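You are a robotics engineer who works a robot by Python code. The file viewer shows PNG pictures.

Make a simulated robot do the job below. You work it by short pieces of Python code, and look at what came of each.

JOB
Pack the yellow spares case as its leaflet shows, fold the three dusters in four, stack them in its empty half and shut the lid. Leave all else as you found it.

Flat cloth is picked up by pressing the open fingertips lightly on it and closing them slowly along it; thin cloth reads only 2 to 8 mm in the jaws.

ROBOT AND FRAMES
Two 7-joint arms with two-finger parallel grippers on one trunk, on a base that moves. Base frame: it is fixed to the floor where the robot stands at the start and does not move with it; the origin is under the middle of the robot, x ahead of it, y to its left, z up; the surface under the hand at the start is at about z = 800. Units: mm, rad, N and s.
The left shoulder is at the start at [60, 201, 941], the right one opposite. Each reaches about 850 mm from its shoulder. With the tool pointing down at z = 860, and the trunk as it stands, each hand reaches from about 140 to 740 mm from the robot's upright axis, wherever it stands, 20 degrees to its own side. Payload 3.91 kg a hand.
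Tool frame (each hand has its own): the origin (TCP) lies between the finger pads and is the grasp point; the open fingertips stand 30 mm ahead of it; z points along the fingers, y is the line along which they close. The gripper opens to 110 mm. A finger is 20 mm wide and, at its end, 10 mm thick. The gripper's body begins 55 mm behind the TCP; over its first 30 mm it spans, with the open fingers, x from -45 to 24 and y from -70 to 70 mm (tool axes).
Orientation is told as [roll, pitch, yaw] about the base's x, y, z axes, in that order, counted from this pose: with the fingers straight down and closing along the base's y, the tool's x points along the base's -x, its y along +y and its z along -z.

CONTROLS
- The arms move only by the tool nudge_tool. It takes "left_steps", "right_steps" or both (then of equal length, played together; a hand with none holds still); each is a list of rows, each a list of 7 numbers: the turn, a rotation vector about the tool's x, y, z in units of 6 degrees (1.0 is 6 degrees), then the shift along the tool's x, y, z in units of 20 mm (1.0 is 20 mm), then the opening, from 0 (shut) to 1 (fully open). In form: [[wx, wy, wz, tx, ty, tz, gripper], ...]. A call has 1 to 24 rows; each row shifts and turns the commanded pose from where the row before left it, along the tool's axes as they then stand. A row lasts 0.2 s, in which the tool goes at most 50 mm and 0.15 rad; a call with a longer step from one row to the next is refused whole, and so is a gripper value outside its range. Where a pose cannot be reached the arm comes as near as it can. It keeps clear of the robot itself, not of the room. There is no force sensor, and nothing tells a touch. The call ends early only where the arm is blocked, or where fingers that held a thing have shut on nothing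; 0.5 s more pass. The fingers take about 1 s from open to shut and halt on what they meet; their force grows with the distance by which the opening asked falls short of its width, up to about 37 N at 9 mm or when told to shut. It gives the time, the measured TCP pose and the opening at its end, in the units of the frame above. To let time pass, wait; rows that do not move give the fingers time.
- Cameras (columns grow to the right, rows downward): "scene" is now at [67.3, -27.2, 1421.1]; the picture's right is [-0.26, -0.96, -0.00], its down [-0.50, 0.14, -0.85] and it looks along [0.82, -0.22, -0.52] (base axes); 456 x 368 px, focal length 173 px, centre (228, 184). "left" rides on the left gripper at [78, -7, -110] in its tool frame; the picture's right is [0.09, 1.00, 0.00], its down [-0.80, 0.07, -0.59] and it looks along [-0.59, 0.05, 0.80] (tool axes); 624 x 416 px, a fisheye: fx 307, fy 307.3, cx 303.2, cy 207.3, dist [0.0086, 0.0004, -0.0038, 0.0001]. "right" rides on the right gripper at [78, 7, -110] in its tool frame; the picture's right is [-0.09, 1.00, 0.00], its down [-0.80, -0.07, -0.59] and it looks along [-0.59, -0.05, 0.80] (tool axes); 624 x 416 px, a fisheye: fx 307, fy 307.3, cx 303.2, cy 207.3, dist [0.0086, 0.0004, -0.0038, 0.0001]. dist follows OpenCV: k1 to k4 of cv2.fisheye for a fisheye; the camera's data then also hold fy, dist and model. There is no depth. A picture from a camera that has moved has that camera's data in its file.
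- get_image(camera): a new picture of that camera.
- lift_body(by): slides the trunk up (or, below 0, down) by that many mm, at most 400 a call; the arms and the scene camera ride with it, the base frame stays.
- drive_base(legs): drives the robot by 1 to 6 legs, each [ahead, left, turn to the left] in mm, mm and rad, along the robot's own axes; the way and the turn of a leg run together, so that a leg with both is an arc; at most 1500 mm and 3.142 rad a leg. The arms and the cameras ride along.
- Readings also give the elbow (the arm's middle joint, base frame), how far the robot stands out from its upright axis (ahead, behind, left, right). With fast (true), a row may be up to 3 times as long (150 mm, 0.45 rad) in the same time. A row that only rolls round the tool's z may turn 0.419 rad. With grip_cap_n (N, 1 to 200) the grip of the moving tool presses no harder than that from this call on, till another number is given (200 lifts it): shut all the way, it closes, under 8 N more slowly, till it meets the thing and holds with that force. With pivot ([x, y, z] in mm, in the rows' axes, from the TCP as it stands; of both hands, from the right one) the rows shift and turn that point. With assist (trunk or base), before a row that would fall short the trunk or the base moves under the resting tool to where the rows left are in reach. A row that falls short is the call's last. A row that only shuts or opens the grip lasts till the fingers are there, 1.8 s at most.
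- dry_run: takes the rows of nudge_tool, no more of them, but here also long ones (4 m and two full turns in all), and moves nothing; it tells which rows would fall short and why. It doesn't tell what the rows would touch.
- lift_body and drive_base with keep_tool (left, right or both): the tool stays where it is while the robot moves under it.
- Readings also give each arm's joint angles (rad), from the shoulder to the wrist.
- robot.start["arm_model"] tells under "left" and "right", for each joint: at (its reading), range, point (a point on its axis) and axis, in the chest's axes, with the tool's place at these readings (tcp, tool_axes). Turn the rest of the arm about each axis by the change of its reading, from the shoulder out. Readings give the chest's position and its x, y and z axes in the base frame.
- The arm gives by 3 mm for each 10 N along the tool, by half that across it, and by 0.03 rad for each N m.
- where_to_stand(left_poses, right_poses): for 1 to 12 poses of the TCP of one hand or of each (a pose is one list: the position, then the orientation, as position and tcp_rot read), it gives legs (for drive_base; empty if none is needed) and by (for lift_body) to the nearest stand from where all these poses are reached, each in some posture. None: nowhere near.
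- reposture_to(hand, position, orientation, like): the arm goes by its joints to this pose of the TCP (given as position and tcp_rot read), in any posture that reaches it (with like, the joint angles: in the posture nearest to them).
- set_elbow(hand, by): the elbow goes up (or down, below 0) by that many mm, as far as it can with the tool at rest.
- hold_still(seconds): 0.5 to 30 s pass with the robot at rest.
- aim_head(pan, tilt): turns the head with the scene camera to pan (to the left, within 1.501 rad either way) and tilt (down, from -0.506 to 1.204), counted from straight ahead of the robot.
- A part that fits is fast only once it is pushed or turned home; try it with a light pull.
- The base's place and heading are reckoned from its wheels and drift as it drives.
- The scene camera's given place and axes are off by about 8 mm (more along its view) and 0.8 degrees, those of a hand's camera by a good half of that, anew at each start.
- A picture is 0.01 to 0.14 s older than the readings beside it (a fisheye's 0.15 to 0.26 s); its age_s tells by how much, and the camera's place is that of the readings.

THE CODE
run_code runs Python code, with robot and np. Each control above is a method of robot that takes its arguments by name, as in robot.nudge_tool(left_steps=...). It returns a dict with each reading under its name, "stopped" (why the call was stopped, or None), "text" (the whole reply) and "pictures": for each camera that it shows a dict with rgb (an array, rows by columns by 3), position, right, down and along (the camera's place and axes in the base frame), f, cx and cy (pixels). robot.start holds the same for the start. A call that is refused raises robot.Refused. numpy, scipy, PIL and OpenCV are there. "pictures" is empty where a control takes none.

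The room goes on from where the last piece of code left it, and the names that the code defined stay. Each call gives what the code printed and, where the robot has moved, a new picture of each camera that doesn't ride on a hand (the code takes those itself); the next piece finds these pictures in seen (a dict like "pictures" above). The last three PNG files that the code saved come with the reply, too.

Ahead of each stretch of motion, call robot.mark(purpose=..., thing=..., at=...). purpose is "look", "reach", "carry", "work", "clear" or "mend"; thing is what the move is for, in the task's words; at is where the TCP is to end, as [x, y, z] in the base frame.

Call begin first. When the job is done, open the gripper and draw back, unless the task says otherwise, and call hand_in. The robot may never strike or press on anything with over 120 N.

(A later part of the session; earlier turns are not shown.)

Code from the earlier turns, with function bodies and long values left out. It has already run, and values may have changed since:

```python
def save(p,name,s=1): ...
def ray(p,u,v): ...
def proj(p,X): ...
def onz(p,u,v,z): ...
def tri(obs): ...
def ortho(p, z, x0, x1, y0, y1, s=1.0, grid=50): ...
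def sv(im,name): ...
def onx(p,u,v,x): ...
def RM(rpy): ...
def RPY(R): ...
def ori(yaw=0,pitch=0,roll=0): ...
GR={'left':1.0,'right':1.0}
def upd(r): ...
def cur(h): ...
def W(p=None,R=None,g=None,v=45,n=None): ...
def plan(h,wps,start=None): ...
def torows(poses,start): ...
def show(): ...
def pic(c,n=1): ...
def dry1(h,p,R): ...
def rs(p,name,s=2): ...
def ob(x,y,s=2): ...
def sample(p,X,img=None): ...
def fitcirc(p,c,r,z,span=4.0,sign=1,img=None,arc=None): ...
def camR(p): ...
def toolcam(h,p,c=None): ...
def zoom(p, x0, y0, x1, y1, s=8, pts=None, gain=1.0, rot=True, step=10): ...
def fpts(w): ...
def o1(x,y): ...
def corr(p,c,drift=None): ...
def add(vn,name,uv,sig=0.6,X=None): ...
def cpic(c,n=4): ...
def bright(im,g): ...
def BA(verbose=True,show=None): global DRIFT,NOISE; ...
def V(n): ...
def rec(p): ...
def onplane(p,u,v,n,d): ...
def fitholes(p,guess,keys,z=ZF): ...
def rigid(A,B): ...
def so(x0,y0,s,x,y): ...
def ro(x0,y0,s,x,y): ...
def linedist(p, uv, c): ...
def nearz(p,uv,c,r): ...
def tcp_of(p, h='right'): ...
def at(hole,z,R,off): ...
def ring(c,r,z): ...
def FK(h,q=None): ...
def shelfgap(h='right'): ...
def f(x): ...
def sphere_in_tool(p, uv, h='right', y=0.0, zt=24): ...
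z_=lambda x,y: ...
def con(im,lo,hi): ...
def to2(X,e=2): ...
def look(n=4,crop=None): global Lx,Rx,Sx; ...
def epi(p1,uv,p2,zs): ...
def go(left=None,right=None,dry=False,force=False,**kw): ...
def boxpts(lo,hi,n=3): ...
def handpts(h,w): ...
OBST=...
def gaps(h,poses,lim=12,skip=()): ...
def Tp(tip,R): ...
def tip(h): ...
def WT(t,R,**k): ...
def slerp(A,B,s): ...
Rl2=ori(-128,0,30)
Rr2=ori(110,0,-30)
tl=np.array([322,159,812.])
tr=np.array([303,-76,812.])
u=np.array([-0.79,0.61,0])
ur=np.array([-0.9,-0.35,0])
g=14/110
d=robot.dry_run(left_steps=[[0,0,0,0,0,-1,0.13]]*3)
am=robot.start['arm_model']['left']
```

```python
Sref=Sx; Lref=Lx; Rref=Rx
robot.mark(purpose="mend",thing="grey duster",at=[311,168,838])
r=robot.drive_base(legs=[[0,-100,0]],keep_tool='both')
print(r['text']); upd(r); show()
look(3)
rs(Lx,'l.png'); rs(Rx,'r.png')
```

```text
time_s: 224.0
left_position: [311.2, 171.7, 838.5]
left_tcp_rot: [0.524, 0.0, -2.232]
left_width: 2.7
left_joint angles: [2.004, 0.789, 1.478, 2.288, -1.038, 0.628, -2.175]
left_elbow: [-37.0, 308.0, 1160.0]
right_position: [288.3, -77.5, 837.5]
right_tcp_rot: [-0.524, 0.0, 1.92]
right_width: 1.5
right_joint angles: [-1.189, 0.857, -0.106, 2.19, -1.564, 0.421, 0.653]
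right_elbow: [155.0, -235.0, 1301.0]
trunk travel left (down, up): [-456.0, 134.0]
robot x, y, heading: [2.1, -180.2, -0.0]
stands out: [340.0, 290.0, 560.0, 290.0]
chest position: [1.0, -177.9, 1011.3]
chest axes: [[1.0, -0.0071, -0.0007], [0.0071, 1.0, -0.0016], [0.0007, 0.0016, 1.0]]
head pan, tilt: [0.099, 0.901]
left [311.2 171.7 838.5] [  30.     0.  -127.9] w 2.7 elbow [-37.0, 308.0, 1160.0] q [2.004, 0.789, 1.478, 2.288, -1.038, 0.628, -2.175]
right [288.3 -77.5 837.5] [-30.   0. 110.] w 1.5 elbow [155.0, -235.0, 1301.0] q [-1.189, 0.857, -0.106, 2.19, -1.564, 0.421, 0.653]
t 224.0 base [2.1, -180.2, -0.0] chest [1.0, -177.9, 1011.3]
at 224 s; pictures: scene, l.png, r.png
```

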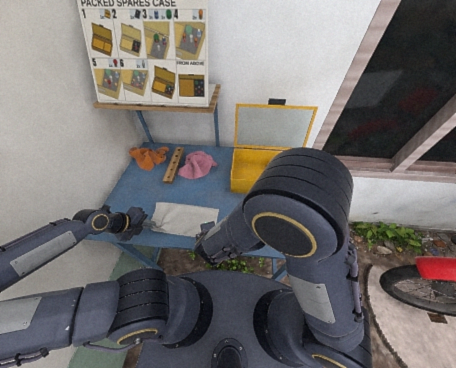

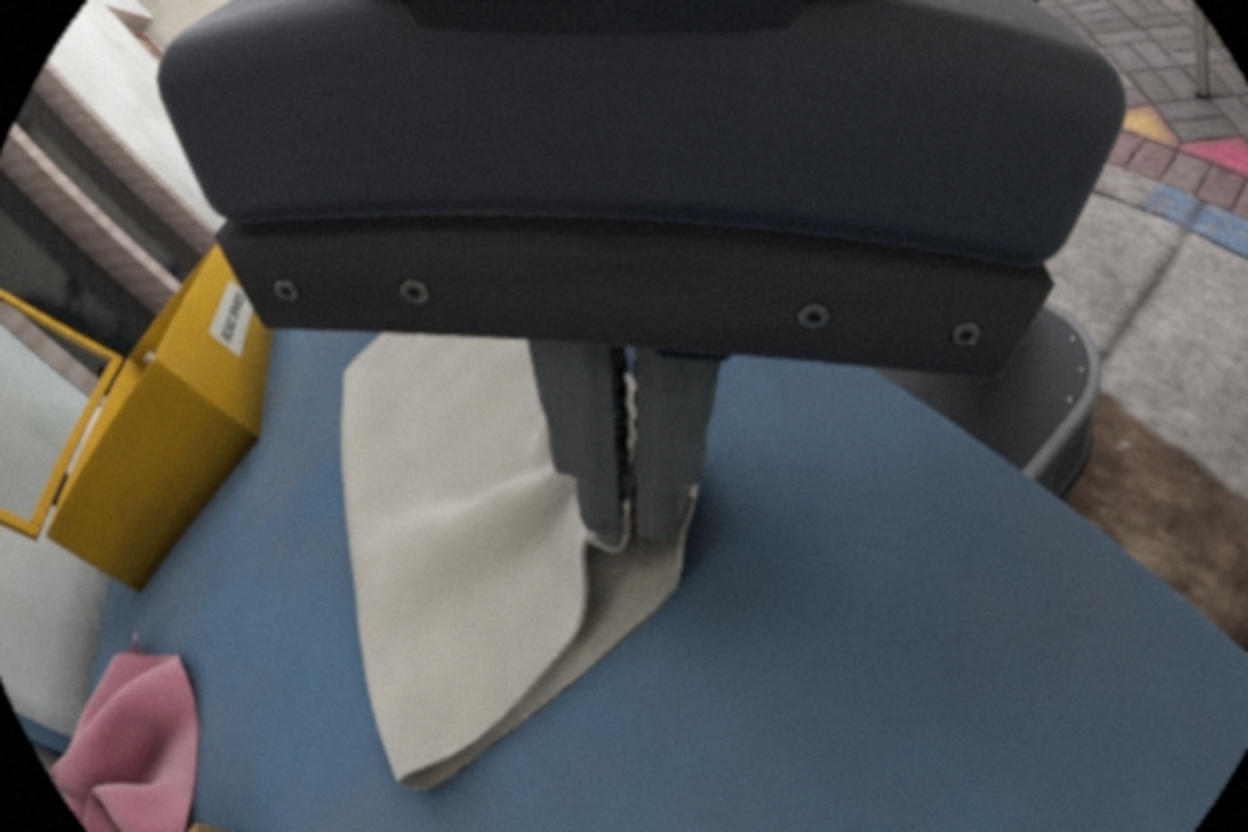

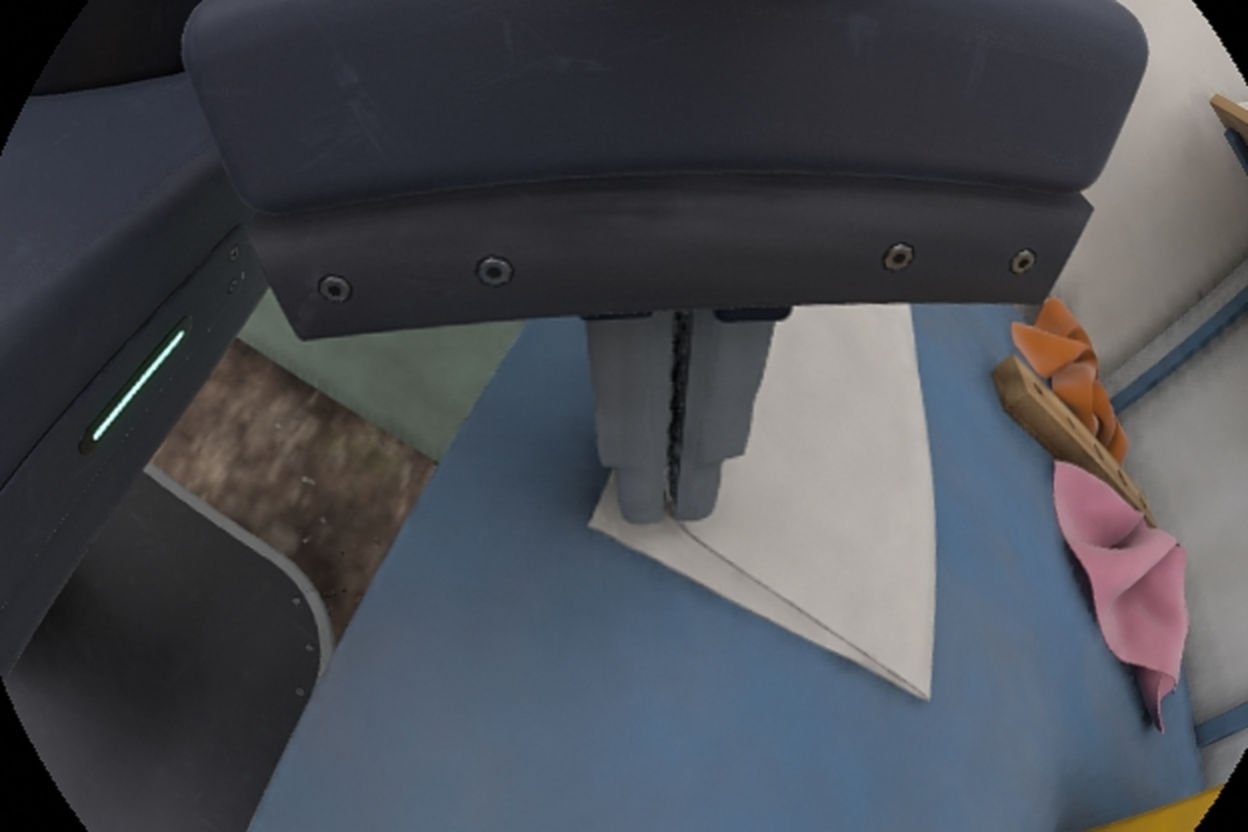

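```python
robot.mark(purpose="clear",thing="grey duster",at=[275,197,890])
tl=tip('left'); tr=tip('right')
u=np.array([-0.75,0.66,0])
try:
    r=go(left=[WT(tl+[0,0,0],Rl2,g=g,n=1),WT(tl+[0,0,0],Rl2,g=g,n=2),WT(tl+u*20+[0,0,0],Rl2,g=g,n=2),WT(tl+u*42+[0,0,2],Rl2,g=g,n=2),WT(tl+u*45+[0,0,55],ori(-115,0,22),g=g,n=2)],
         right=[WT(tr+[0,0,1],Rr2,g=g,n=1),WT(tr+[0,0,1],Rr2,g=g,n=2),WT(tr+ur*10+[0,0,2],Rr2,g=g,n=2),WT(tr+ur*20+[0,0,10],Rr2,g=g,n=2),WT(tr+ur*15+[0,0,60],ori(100,0,-20),g=g,n=2)])
except Exception as e: print('ERR',e)
look(3)
rs(Lx,'l.png'); rs(Rx,'r.png')
sv(zoom(Sx,130,180,250,260,8,rot=False),'s.png')
```

```text
rows 9
left [279.  197.1 895.2] [  22.1    0.3 -114.7] w 13.7 elbow [-86.0, 276.0, 1179.0] q [2.26, 0.768, 1.88, 2.314, -1.026, 0.899, -1.894]
right [278.5 -79.4 900. ] [-19.8  -0.2  99.9] w 13.7 elbow [180.0, -307.0, 1319.0] q [-0.97, 0.682, 0.169, 2.063, -0.89, 0.714, 0.073]
t 226.3 base [2.1, -180.1, -0.0] chest [0.9, -178.0, 1012.3]
at 226 s; pictures: scene, l.png, r.png, s.png
```

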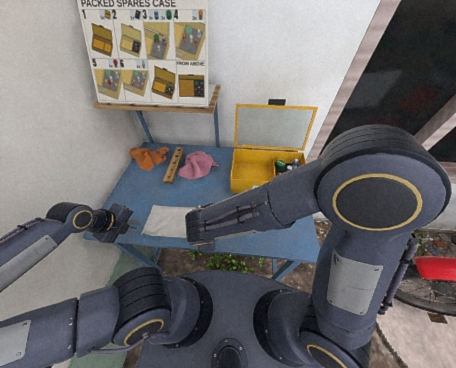

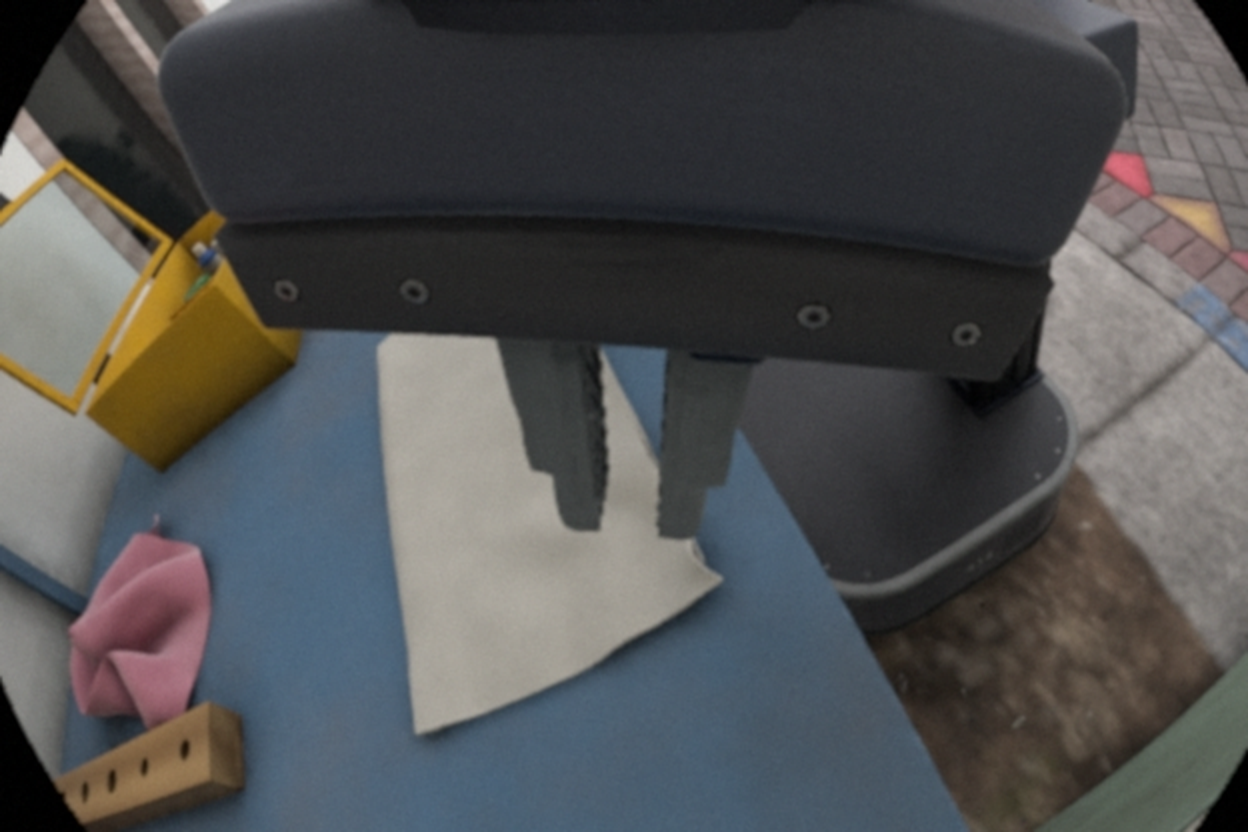

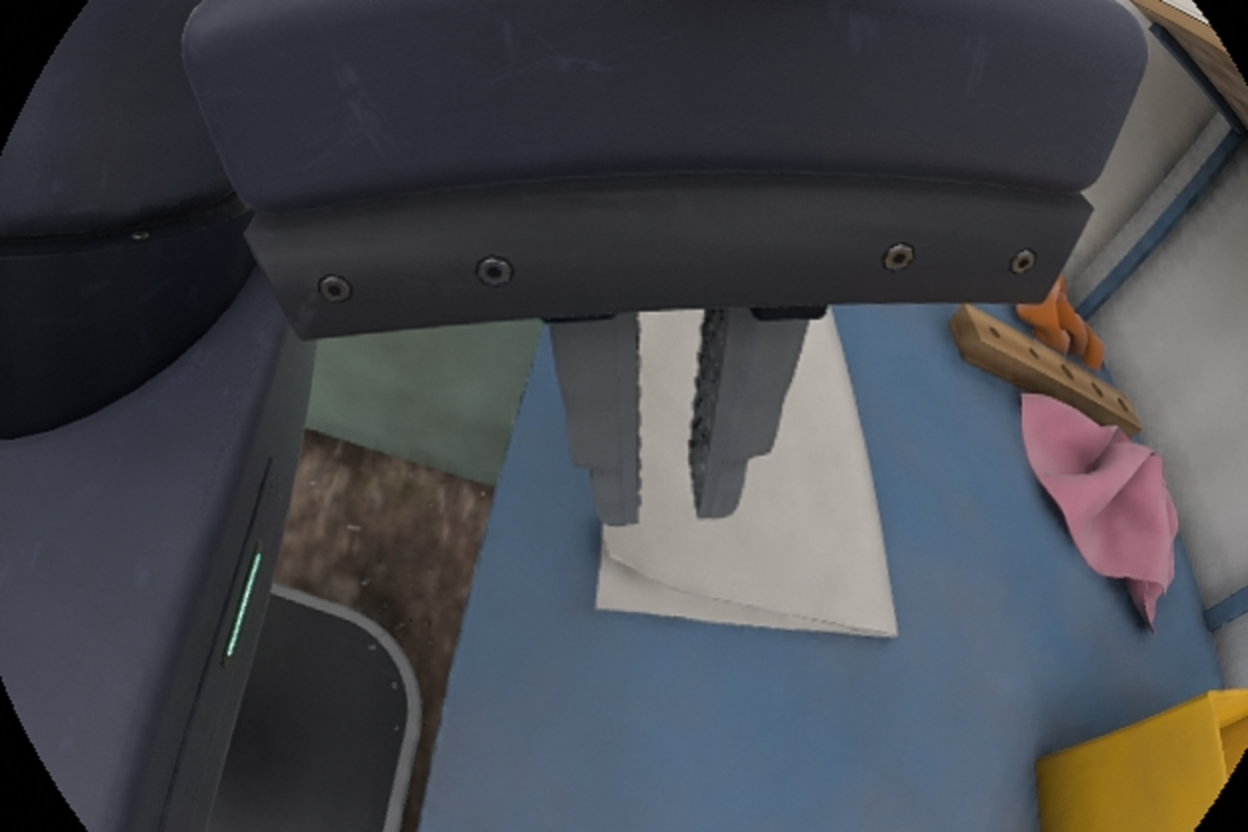

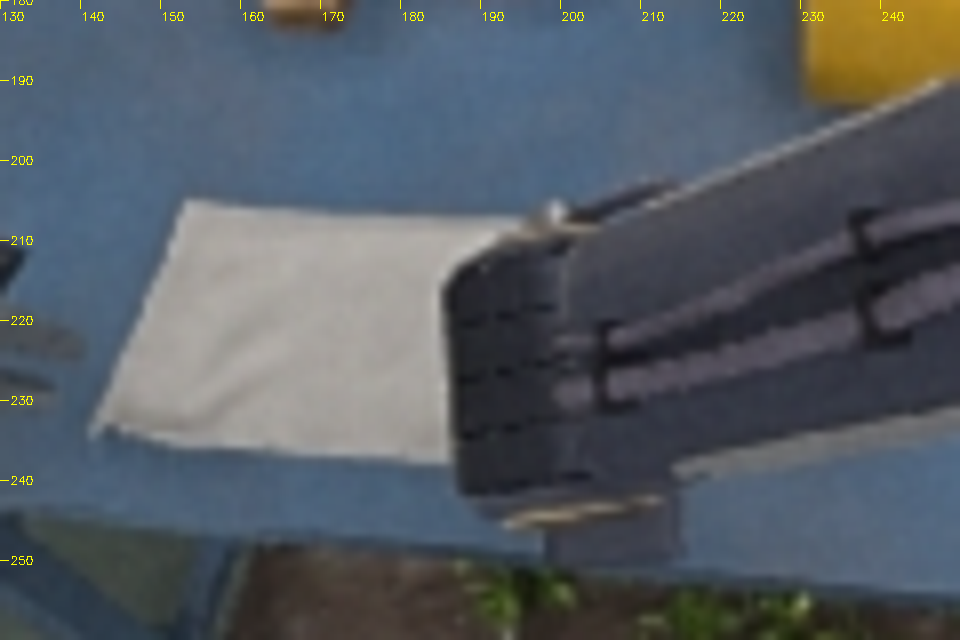

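```python
for nm,pp,uv in [('L fold',Lx,(417,734)),('L A',Lx,(722,579)),('L D',Lx,(693,541)),('R fold',Rx,(897,636)),('R B',Rx,(597,608)),('R C',Rx,(608,555)),('L foldR',Lx,(378,348))]:
    print(nm,np.round(onz(pp,*ob(*uv),801),1))
print('case corner',np.round(onz(Rx,*ob(1036,761),799.5),1), 'L',np.round(onz(Lx,*ob(295,365),799.5),1),np.round(onz(Lx,*ob(162,470),799.5),1))
print('pre',np.round(onz(Lref,*ob(258,438),799.5),1),np.round(onz(Lref,*ob(138,590),799.5),1))
a=np.array(ortho(Lx,801,250,480,-130,240,2)); b=np.array(ortho(Rx,801,250,480,-130,240,2))
sv(np.vstack([a,b]),'o.png')
u0,v0=ob(760,620); u1,v1=ob(640,500)
sv(zoom(Lx,int(u0),int(v0),int(u1),int(v1),12),'z.png')
```

```text
L fold [421.4 201.  801. ]
L A [282.8 193.  801. ]
L D [286.6 173.5 801. ]
R fold [427.7 -72.8 801. ]
R B [292.  -83.3 801. ]
R C [293.6 -61.6 801. ]
L foldR [431.9 -69.7 801. ]
case corner [ 518.5 -132.5  799.5] L [ 525.  -128.4  799.5] [ 720.2 -128.   799.5]
pre [ 520.3 -138.9  799.5] [ 721.6 -144.4  799.5]
at 226 s; pictures: o.png, z.png
```

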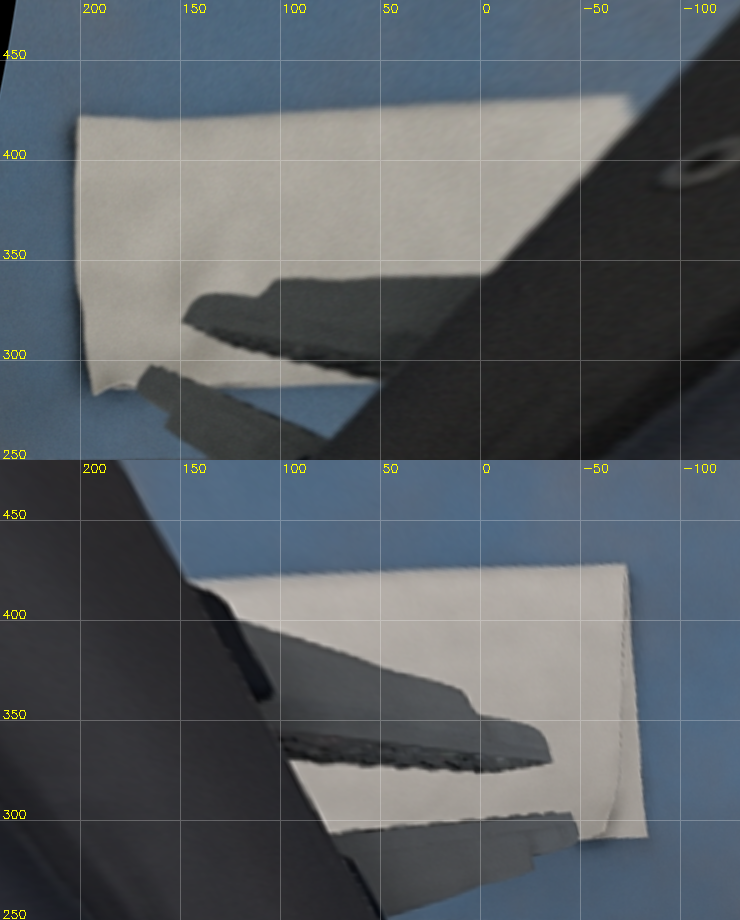

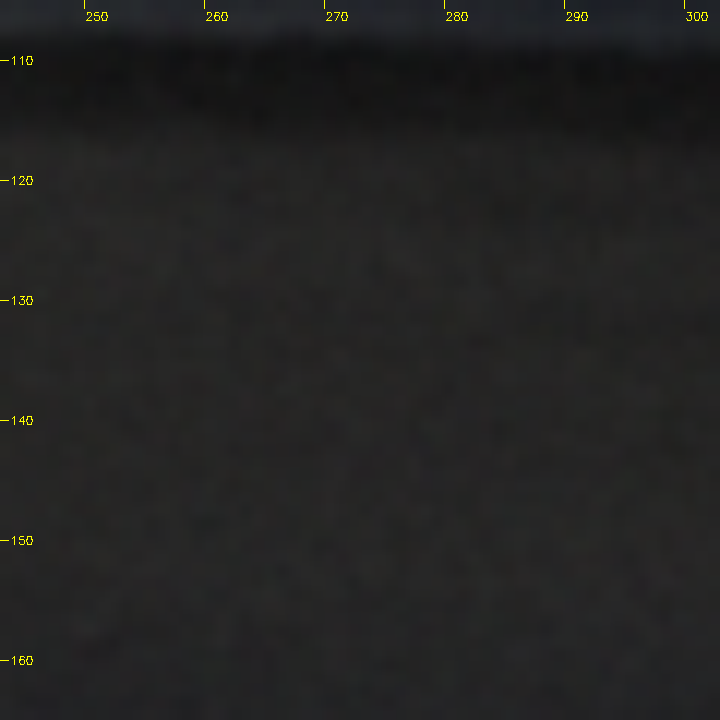

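```python
robot.mark(purpose="reach",thing="grey duster",at=[360,-59,830])
Rs=ori(2,0,0)
t0=np.array([360,-59,800.])
r=go(right=[WT(t0+[0,0,35],Rs,g=44/110),WT(t0+[0,0,6],Rs,g=44/110,v=15),WT(t0+[0,0,0],Rs,g=44/110,v=4)])
look(3)
rs(Rx,'r.png')
sv(zoom(Lx,170,150,400,330,5),'l.png')
print(np.round(tip('right'),1))
```

```text
rows 16
left [279.  196.8 895.7] [  22.2    0.3 -114.8] w 13.7 elbow [-87.0, 276.0, 1178.0] q [2.264, 0.77, 1.883, 2.314, -1.023, 0.899, -1.897]
right [360.8 -58.6 831.7] [-0.2 -0.1  1.8] w 44.5 elbow [245.0, -246.0, 1260.0] q [-0.857, 0.99, -0.065, 1.651, -0.269, 0.777, 0.991]
t 229.7 base [2.1, -180.1, -0.0] chest [1.1, -177.9, 1012.3]
[360.9 -58.7 801.7]
at 230 s; pictures: scene, r.png, l.png
```

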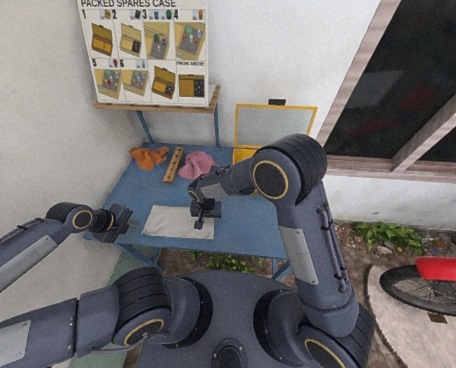

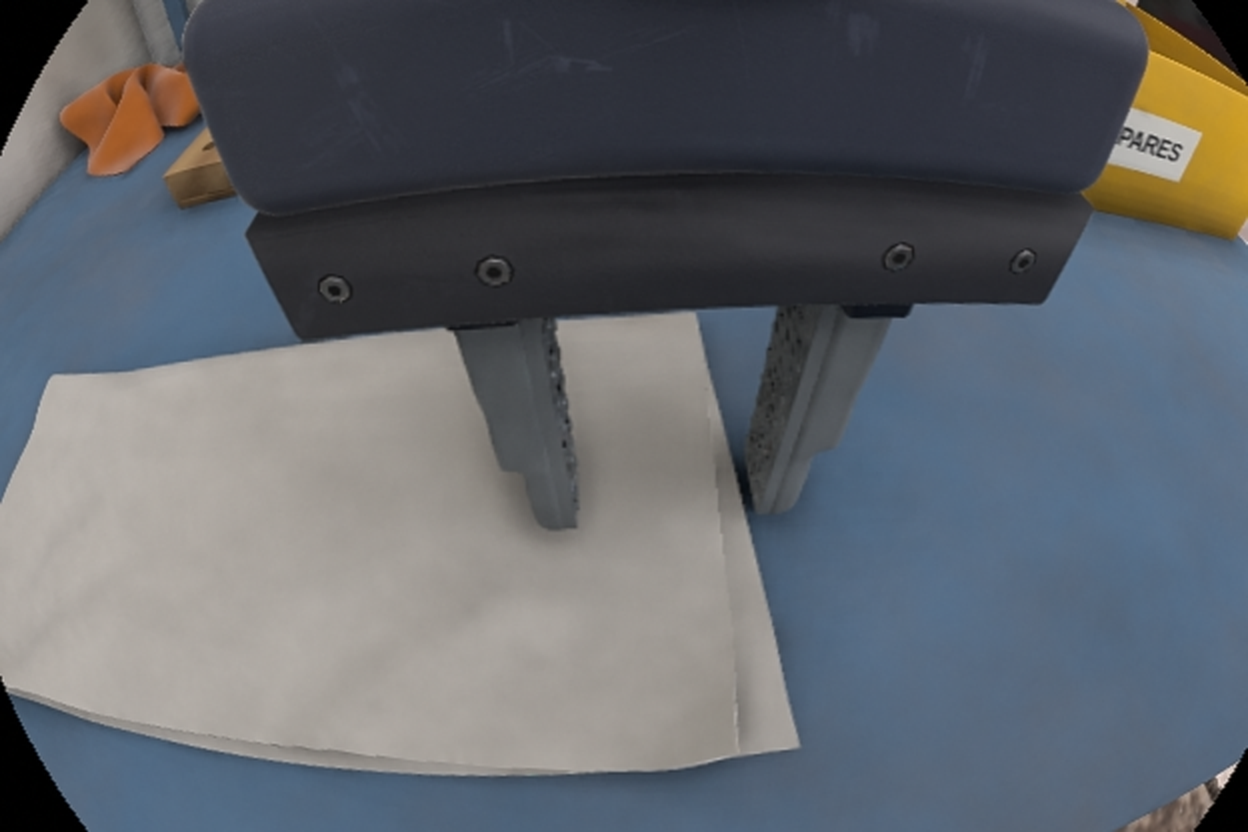

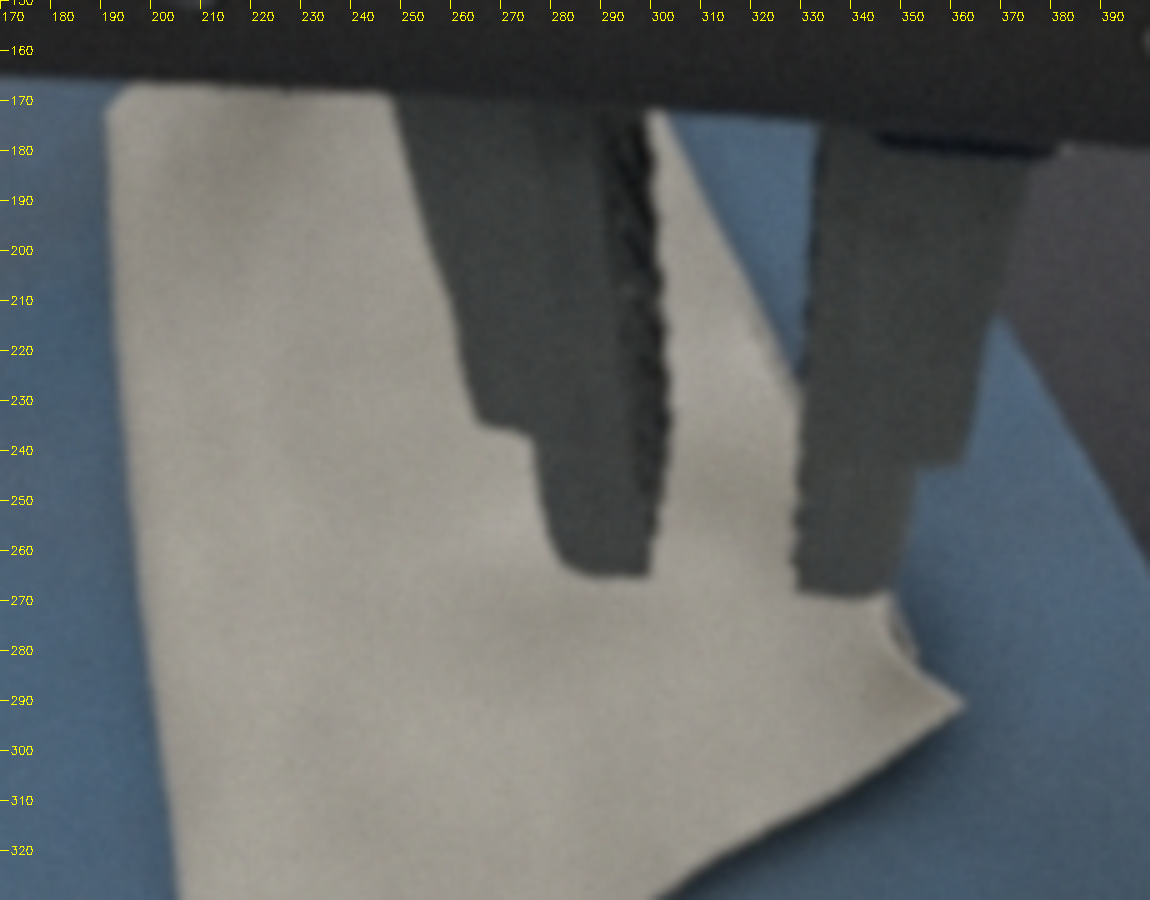

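```python
robot.mark(purpose="work",thing="grey duster",at=[360,-40,880])
ey=Rs[:,1]
wps=[]
for w in (38,32,26,20,14):
    wps.append(WT(t0+ey*(44-w)/2+[0,0,-0.5],Rs,g=w/110,n=1))
t1=t0+ey*19
wps+= [WT(t1+[0,0,-0.5],Rs,g=0,n=1),WT(t1+[0,0,-0.5],Rs,g=0,n=3)]
r=go(right=wps,cmd=True)
look(2)
rs(Rx,'r0.png')
r=go(right=[WT(t1+[0,8,50],Rs,g=0,v=20)],cmd=True)
look(3)
rs(Rx,'r.png')
sv(zoom(Sx,130,170,250,260,8,rot=False),'s.png')
```

```text
rows 9
left [278.8 196.8 895.7] [  22.2    0.3 -114.8] w 13.7 elbow [-87.0, 276.0, 1178.0] q [2.262, 0.77, 1.883, 2.314, -1.023, 0.899, -1.897]
right [360.9 -40.8 831.8] [-0.3 -0.1  2.1] w 8.0 elbow [245.0, -235.0, 1254.0] q [-0.876, 1.025, -0.058, 1.593, -0.26, 0.806, 1.002]
t 231.6 base [2.1, -180.1, -0.0] chest [1.0, -178.0, 1012.3]
rows 3
left [278.9 196.9 895.7] [  22.2    0.3 -114.8] w 13.7 elbow [-87.0, 276.0, 1178.0] q [2.264, 0.77, 1.885, 2.314, -1.023, 0.901, -1.897]
right [359.5 -31.4 880.4] [-0.2 -0.2  2.2] w 8.0 elbow [230.0, -248.0, 1272.0] q [-0.902, 0.946, -0.042, 1.546, -0.239, 0.934, 0.998]
t 232.6 base [2.1, -180.1, -0.0] chest [1.1, -177.8, 1012.2]
at 233 s; pictures: scene, r0.png, r.png, s.png
```

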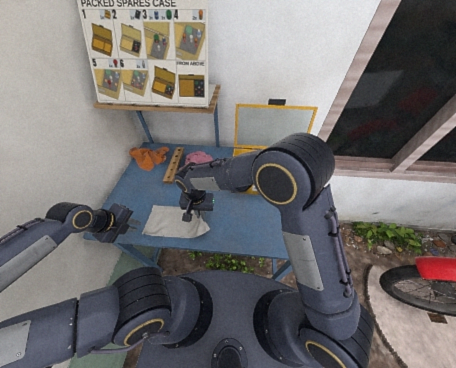

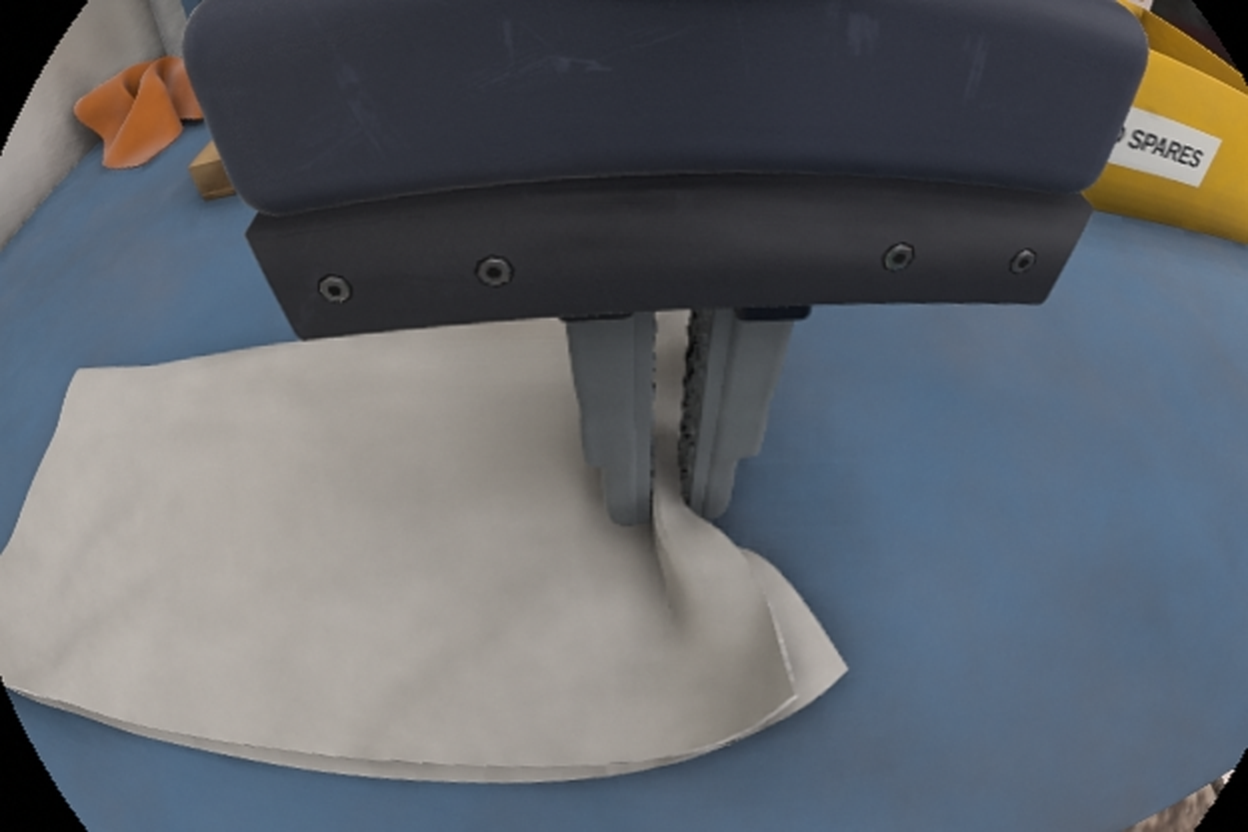

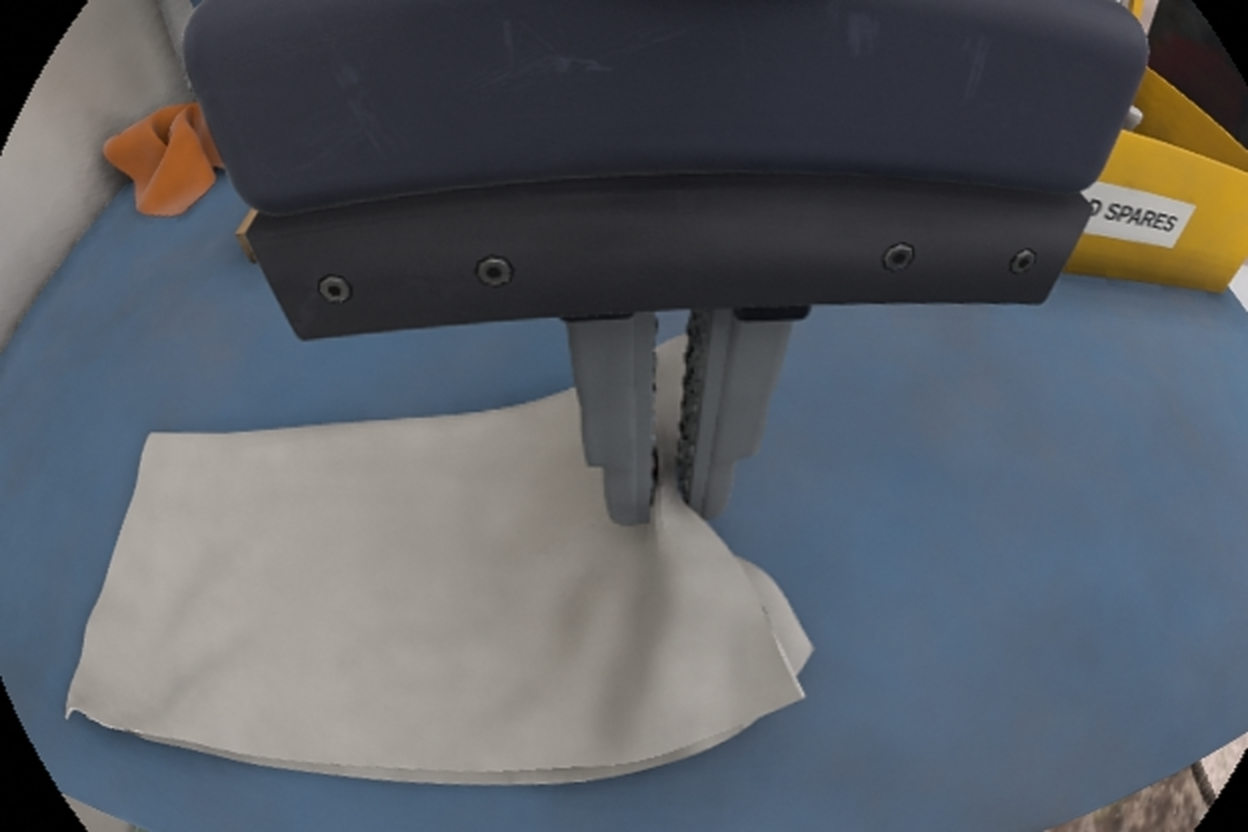

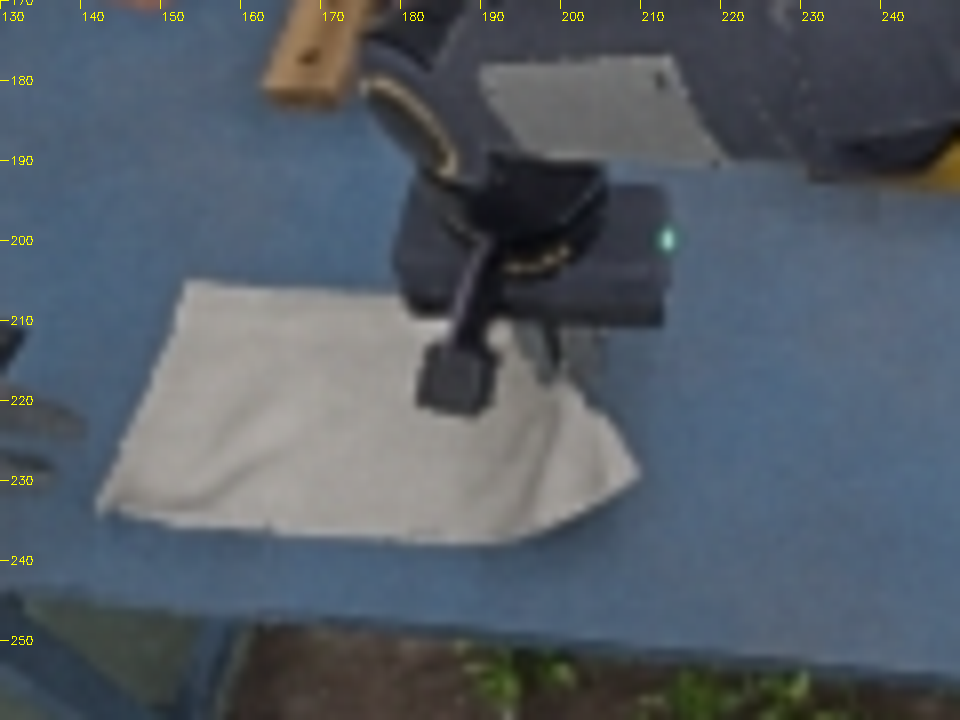

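```python
robot.mark(purpose="carry",thing="grey duster",at=[360,30,990])
r=go(right=[WT([359,-5,905],Rs,g=0,v=35),WT([358,25,960],Rs,g=0,v=35)],cmd=True)
look(3)
rs(Rx,'r.png'); rs(Lx,'l.png')
sv(zoom(Sx,130,150,250,260,8,rot=False),'s.png')
```

```text
rows 4
left [279.  196.9 895.6] [  22.2    0.3 -114.8] w 13.7 elbow [-87.0, 276.0, 1178.0] q [2.264, 0.77, 1.885, 2.314, -1.023, 0.899, -1.895]
right [357.5  25.2 990. ] [-0.3 -0.1  2.2] w 8.0 elbow [208.0, -238.0, 1279.0] q [-0.993, 0.934, -0.01, 1.208, -0.194, 1.302, 1.021]
t 234.1 base [2.1, -180.1, -0.0] chest [1.1, -177.6, 1012.2]
at 234 s; pictures: scene, r.png, l.png, s.png
```

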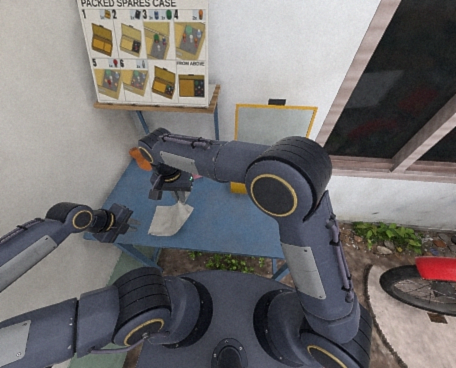

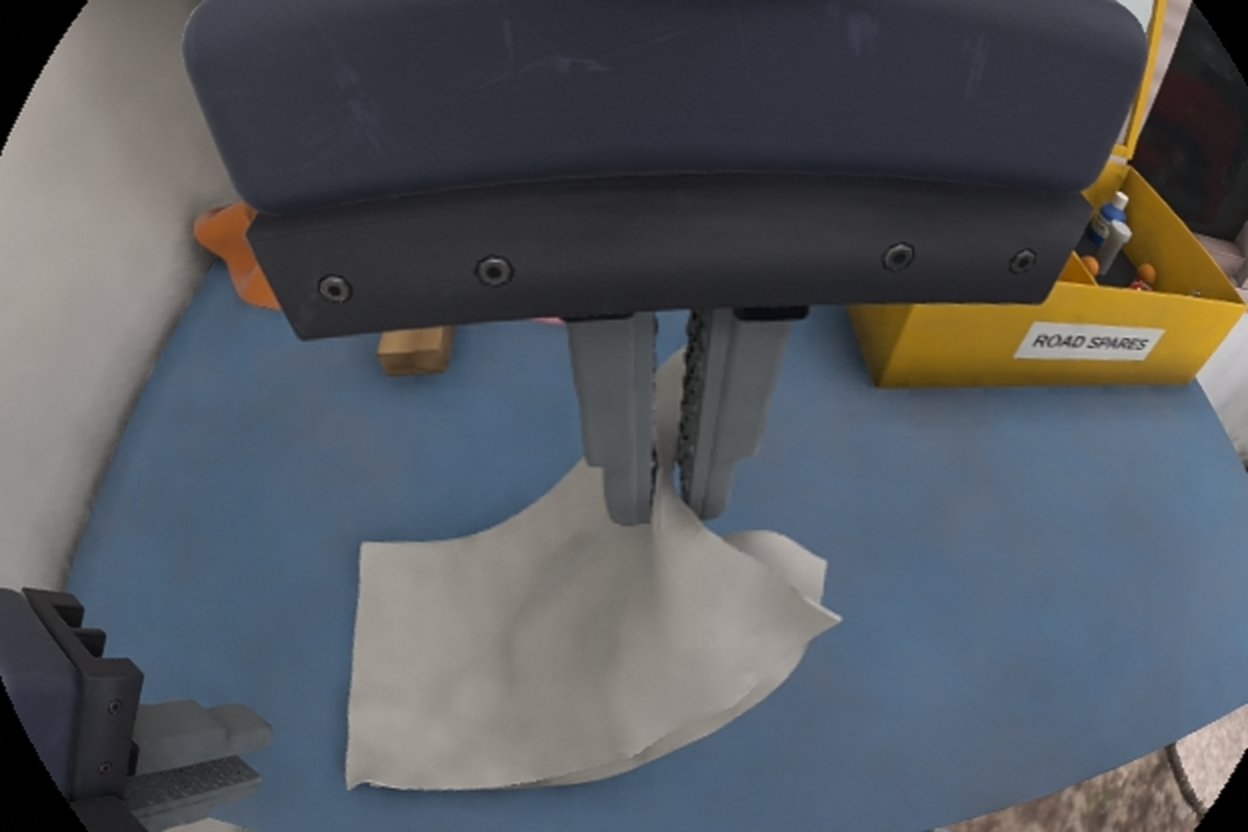

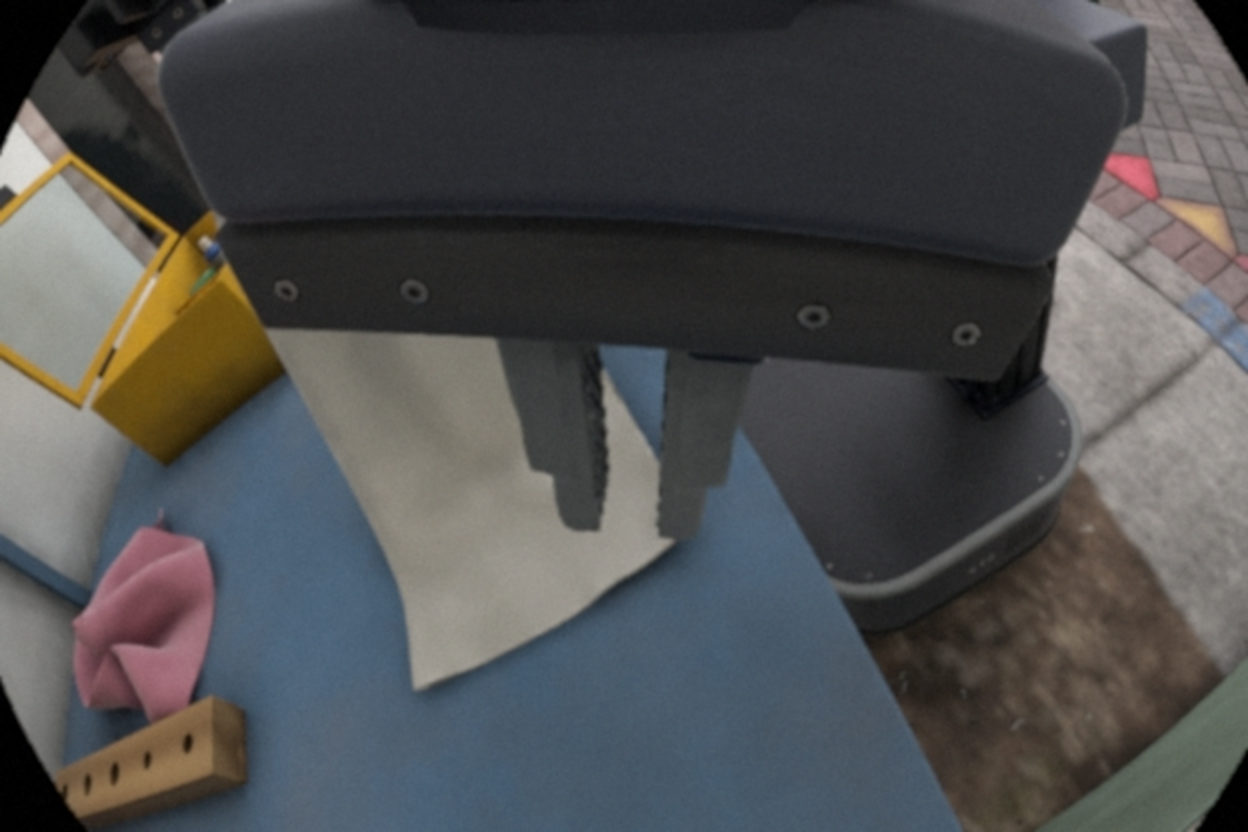

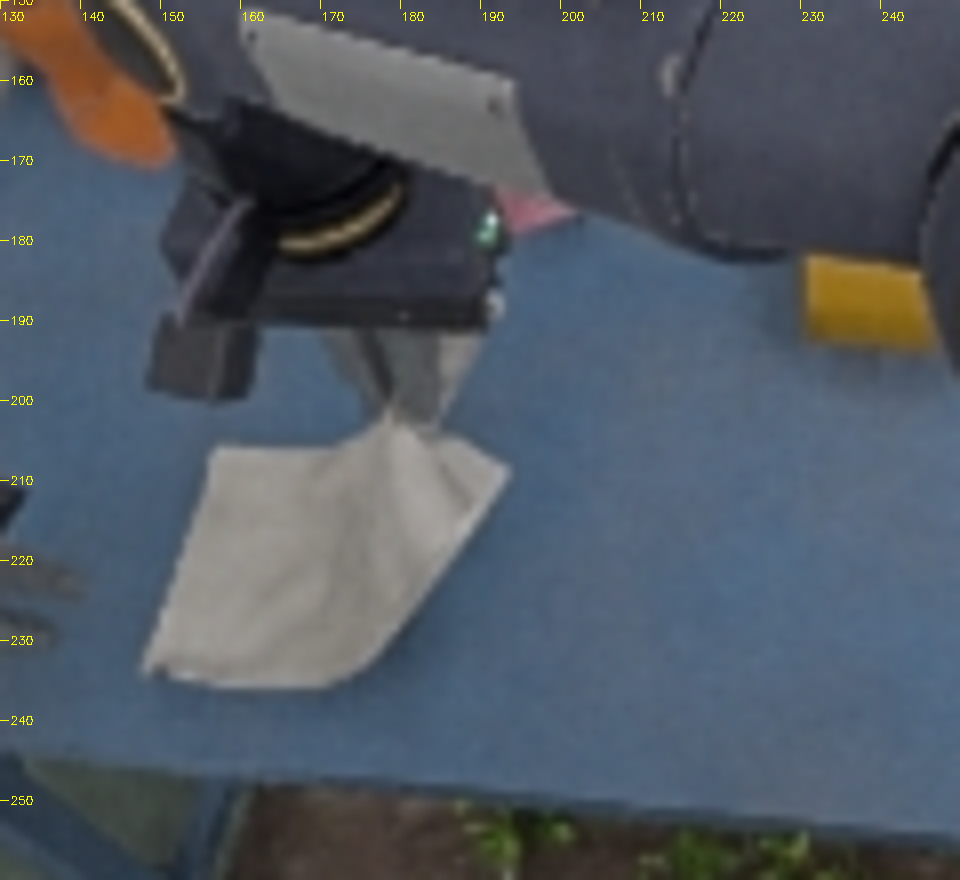

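```python
robot.mark(purpose="carry",thing="grey duster",at=[550,-234,1110])
wps=[WT([362,40,1030],ori(-8,0,4),g=0,v=36),WT([385,10,1090],ori(-28,0,10),g=0,v=30),WT([440,-90,1145],ori(-60,0,16),g=0,v=36),WT([510,-195,1155],ori(-85,0,20),g=0,v=34),WT([550,-228,1152],ori(-90,0,20),g=0,v=20),WT([560,-234,1140],ori(-90,0,20),g=0,v=10),WT([560,-234,1085],ori(-90,0,16),g=0,v=20)]
pl=plan('right',wps)
print(len(pl), gaps('right',pl))
r=go(right=wps,cmd=True)
look(3)
rs(Rx,'r.png')
sv(zoom(Sx,200,90,340,210,7,rot=False),'s.png')
```

```text
21 {}
rows 21
left [279.1 196.9 895.5] [  22.2    0.3 -114.8] w 13.7 elbow [-87.0, 276.0, 1178.0] q [2.262, 0.771, 1.881, 2.313, -1.023, 0.901, -1.899]
right [ 551.2 -233.  1114.2] [ 16.2  -0.2 -90. ] w 7.6 elbow [201.9, -346.0, 1317.0] q [-0.771, 0.628, -0.463, 1.14, -0.168, 1.292, 1.955]
t 239.0 base [2.1, -180.1, -0.0] chest [1.3, -178.3, 1012.2]
at 239 s; pictures: scene, r.png, s.png
```

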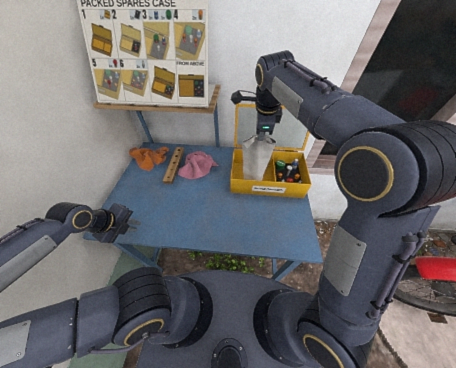

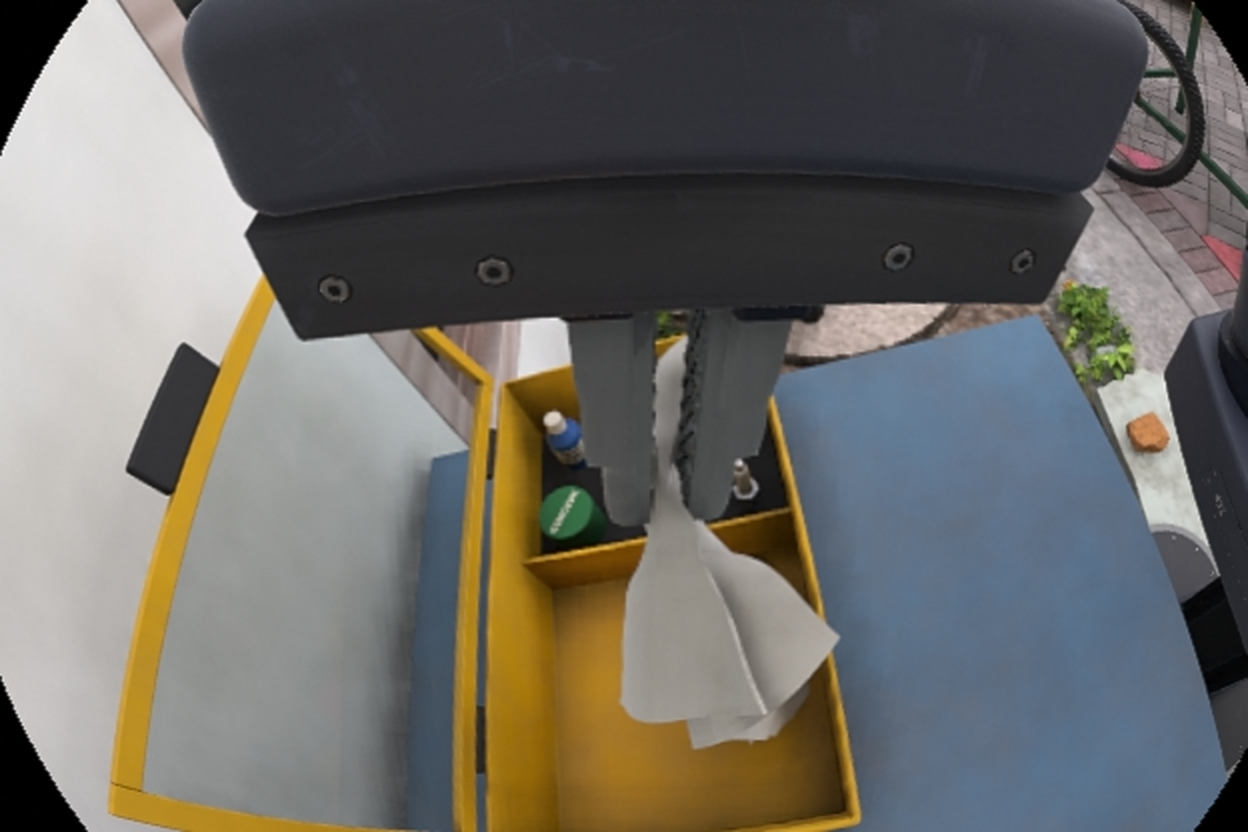

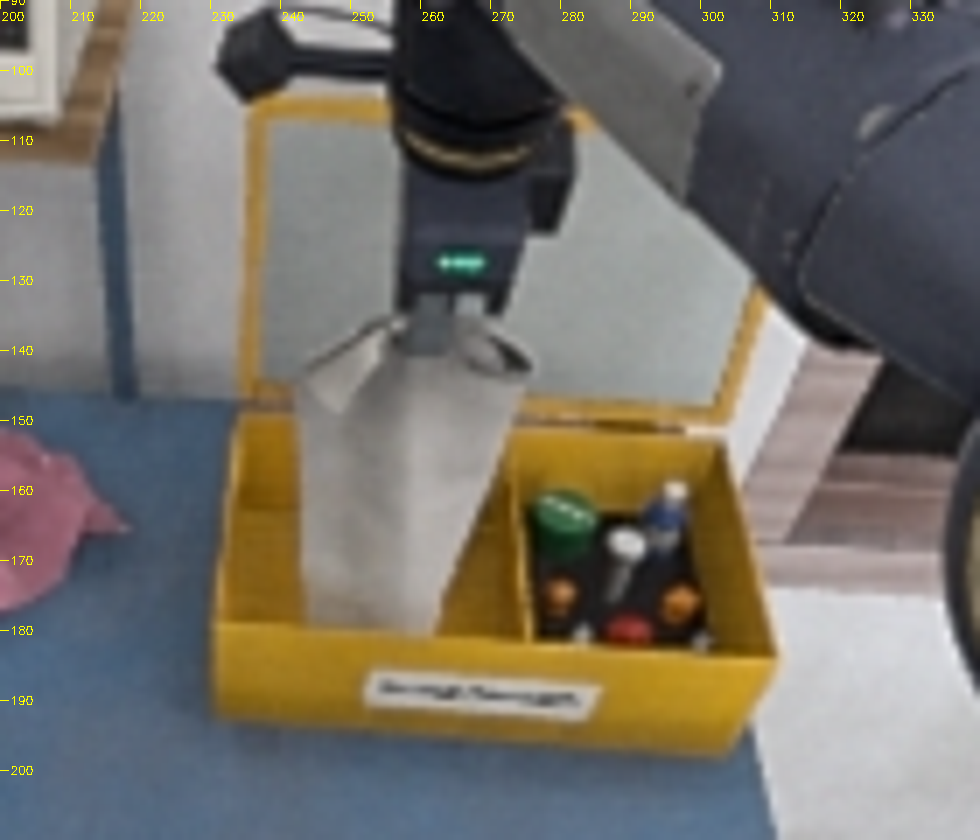

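```python
sv(con(zoom(Rx,290,240,440,390,7),60,200),'z.png')
for uv in [(692,746),(765,740),(805,700),(688,721),(622,703),(765,712),(838,637)]:
    print(uv,[np.round(onz(Rx,*ob(*uv),z)) for z in (850,950,1050)])
for uv in [(243.5,178),(262.5,179),(242.5,145),(275.5,143),(243,160),(270,160)]:
    print(uv,[np.round(onx(Sx,*uv,x)) if True else 0 for x in (540,580)])
print(np.round(Rx['position']))
print('rim',[np.round(onz(Rx,*ob(*uv),899),1) for uv in [(858,822),(845,812)]],'floor',[np.round(onz(Rx,*ob(*uv),804),1) for uv in [(553,590)]],'div',[np.round(onz(Rx,*ob(*uv),857),1) for uv in [(525,563),(790,511)]])
```

```text
(692, 746) [array([ 607., -190.,  850.]), array([ 588., -180.,  950.]), array([ 568., -170., 1050.])]
(765, 740) [array([ 564., -187.,  850.]), array([ 556., -178.,  950.]), array([ 548., -169., 1050.])]
(805, 700) [array([ 537., -207.,  850.]), array([ 536., -192.,  950.]), array([ 535., -178., 1050.])]
(688, 721) [array([ 608., -206.,  850.]), array([ 588., -192.,  950.]), array([ 568., -177., 1050.])]
(622, 703) [array([ 649., -223.,  850.]), array([ 618., -204.,  950.]), array([ 587., -185., 1050.])]
(765, 712) [array([ 562., -204.,  850.]), array([ 554., -190.,  950.]), array([ 547., -176., 1050.])]
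(838, 637) [array([ 511., -241.,  850.]), array([ 517., -217.,  950.]), array([ 523., -194., 1050.])]
(243.5, 178) [array([ 540., -188.,  885.]), array([ 580., -190.,  839.])]
(262.5, 179) [array([ 540., -270.,  887.]), array([ 580., -278.,  840.])]
(242.5, 145) [array([ 540., -174., 1064.]), array([ 580., -174., 1032.])]
(275.5, 143) [array([ 540., -285., 1080.]), array([ 580., -295., 1049.])]
(243, 160) [array([ 540., -180.,  992.]), array([ 580., -180.,  954.])]
(270, 160) [array([ 540., -281., 1000.]), array([ 580., -290.,  963.])]
[ 533. -152. 1224.]
rim [array([ 520.6, -131.7,  899. ]), array([ 526.1, -138.1,  899. ])] floor [array([ 712.9, -327.1,  804. ])] div [array([ 711.7, -329. ,  857. ]), array([ 523.7, -328.6,  857. ])]
at 239 s; pictures: z.png
```

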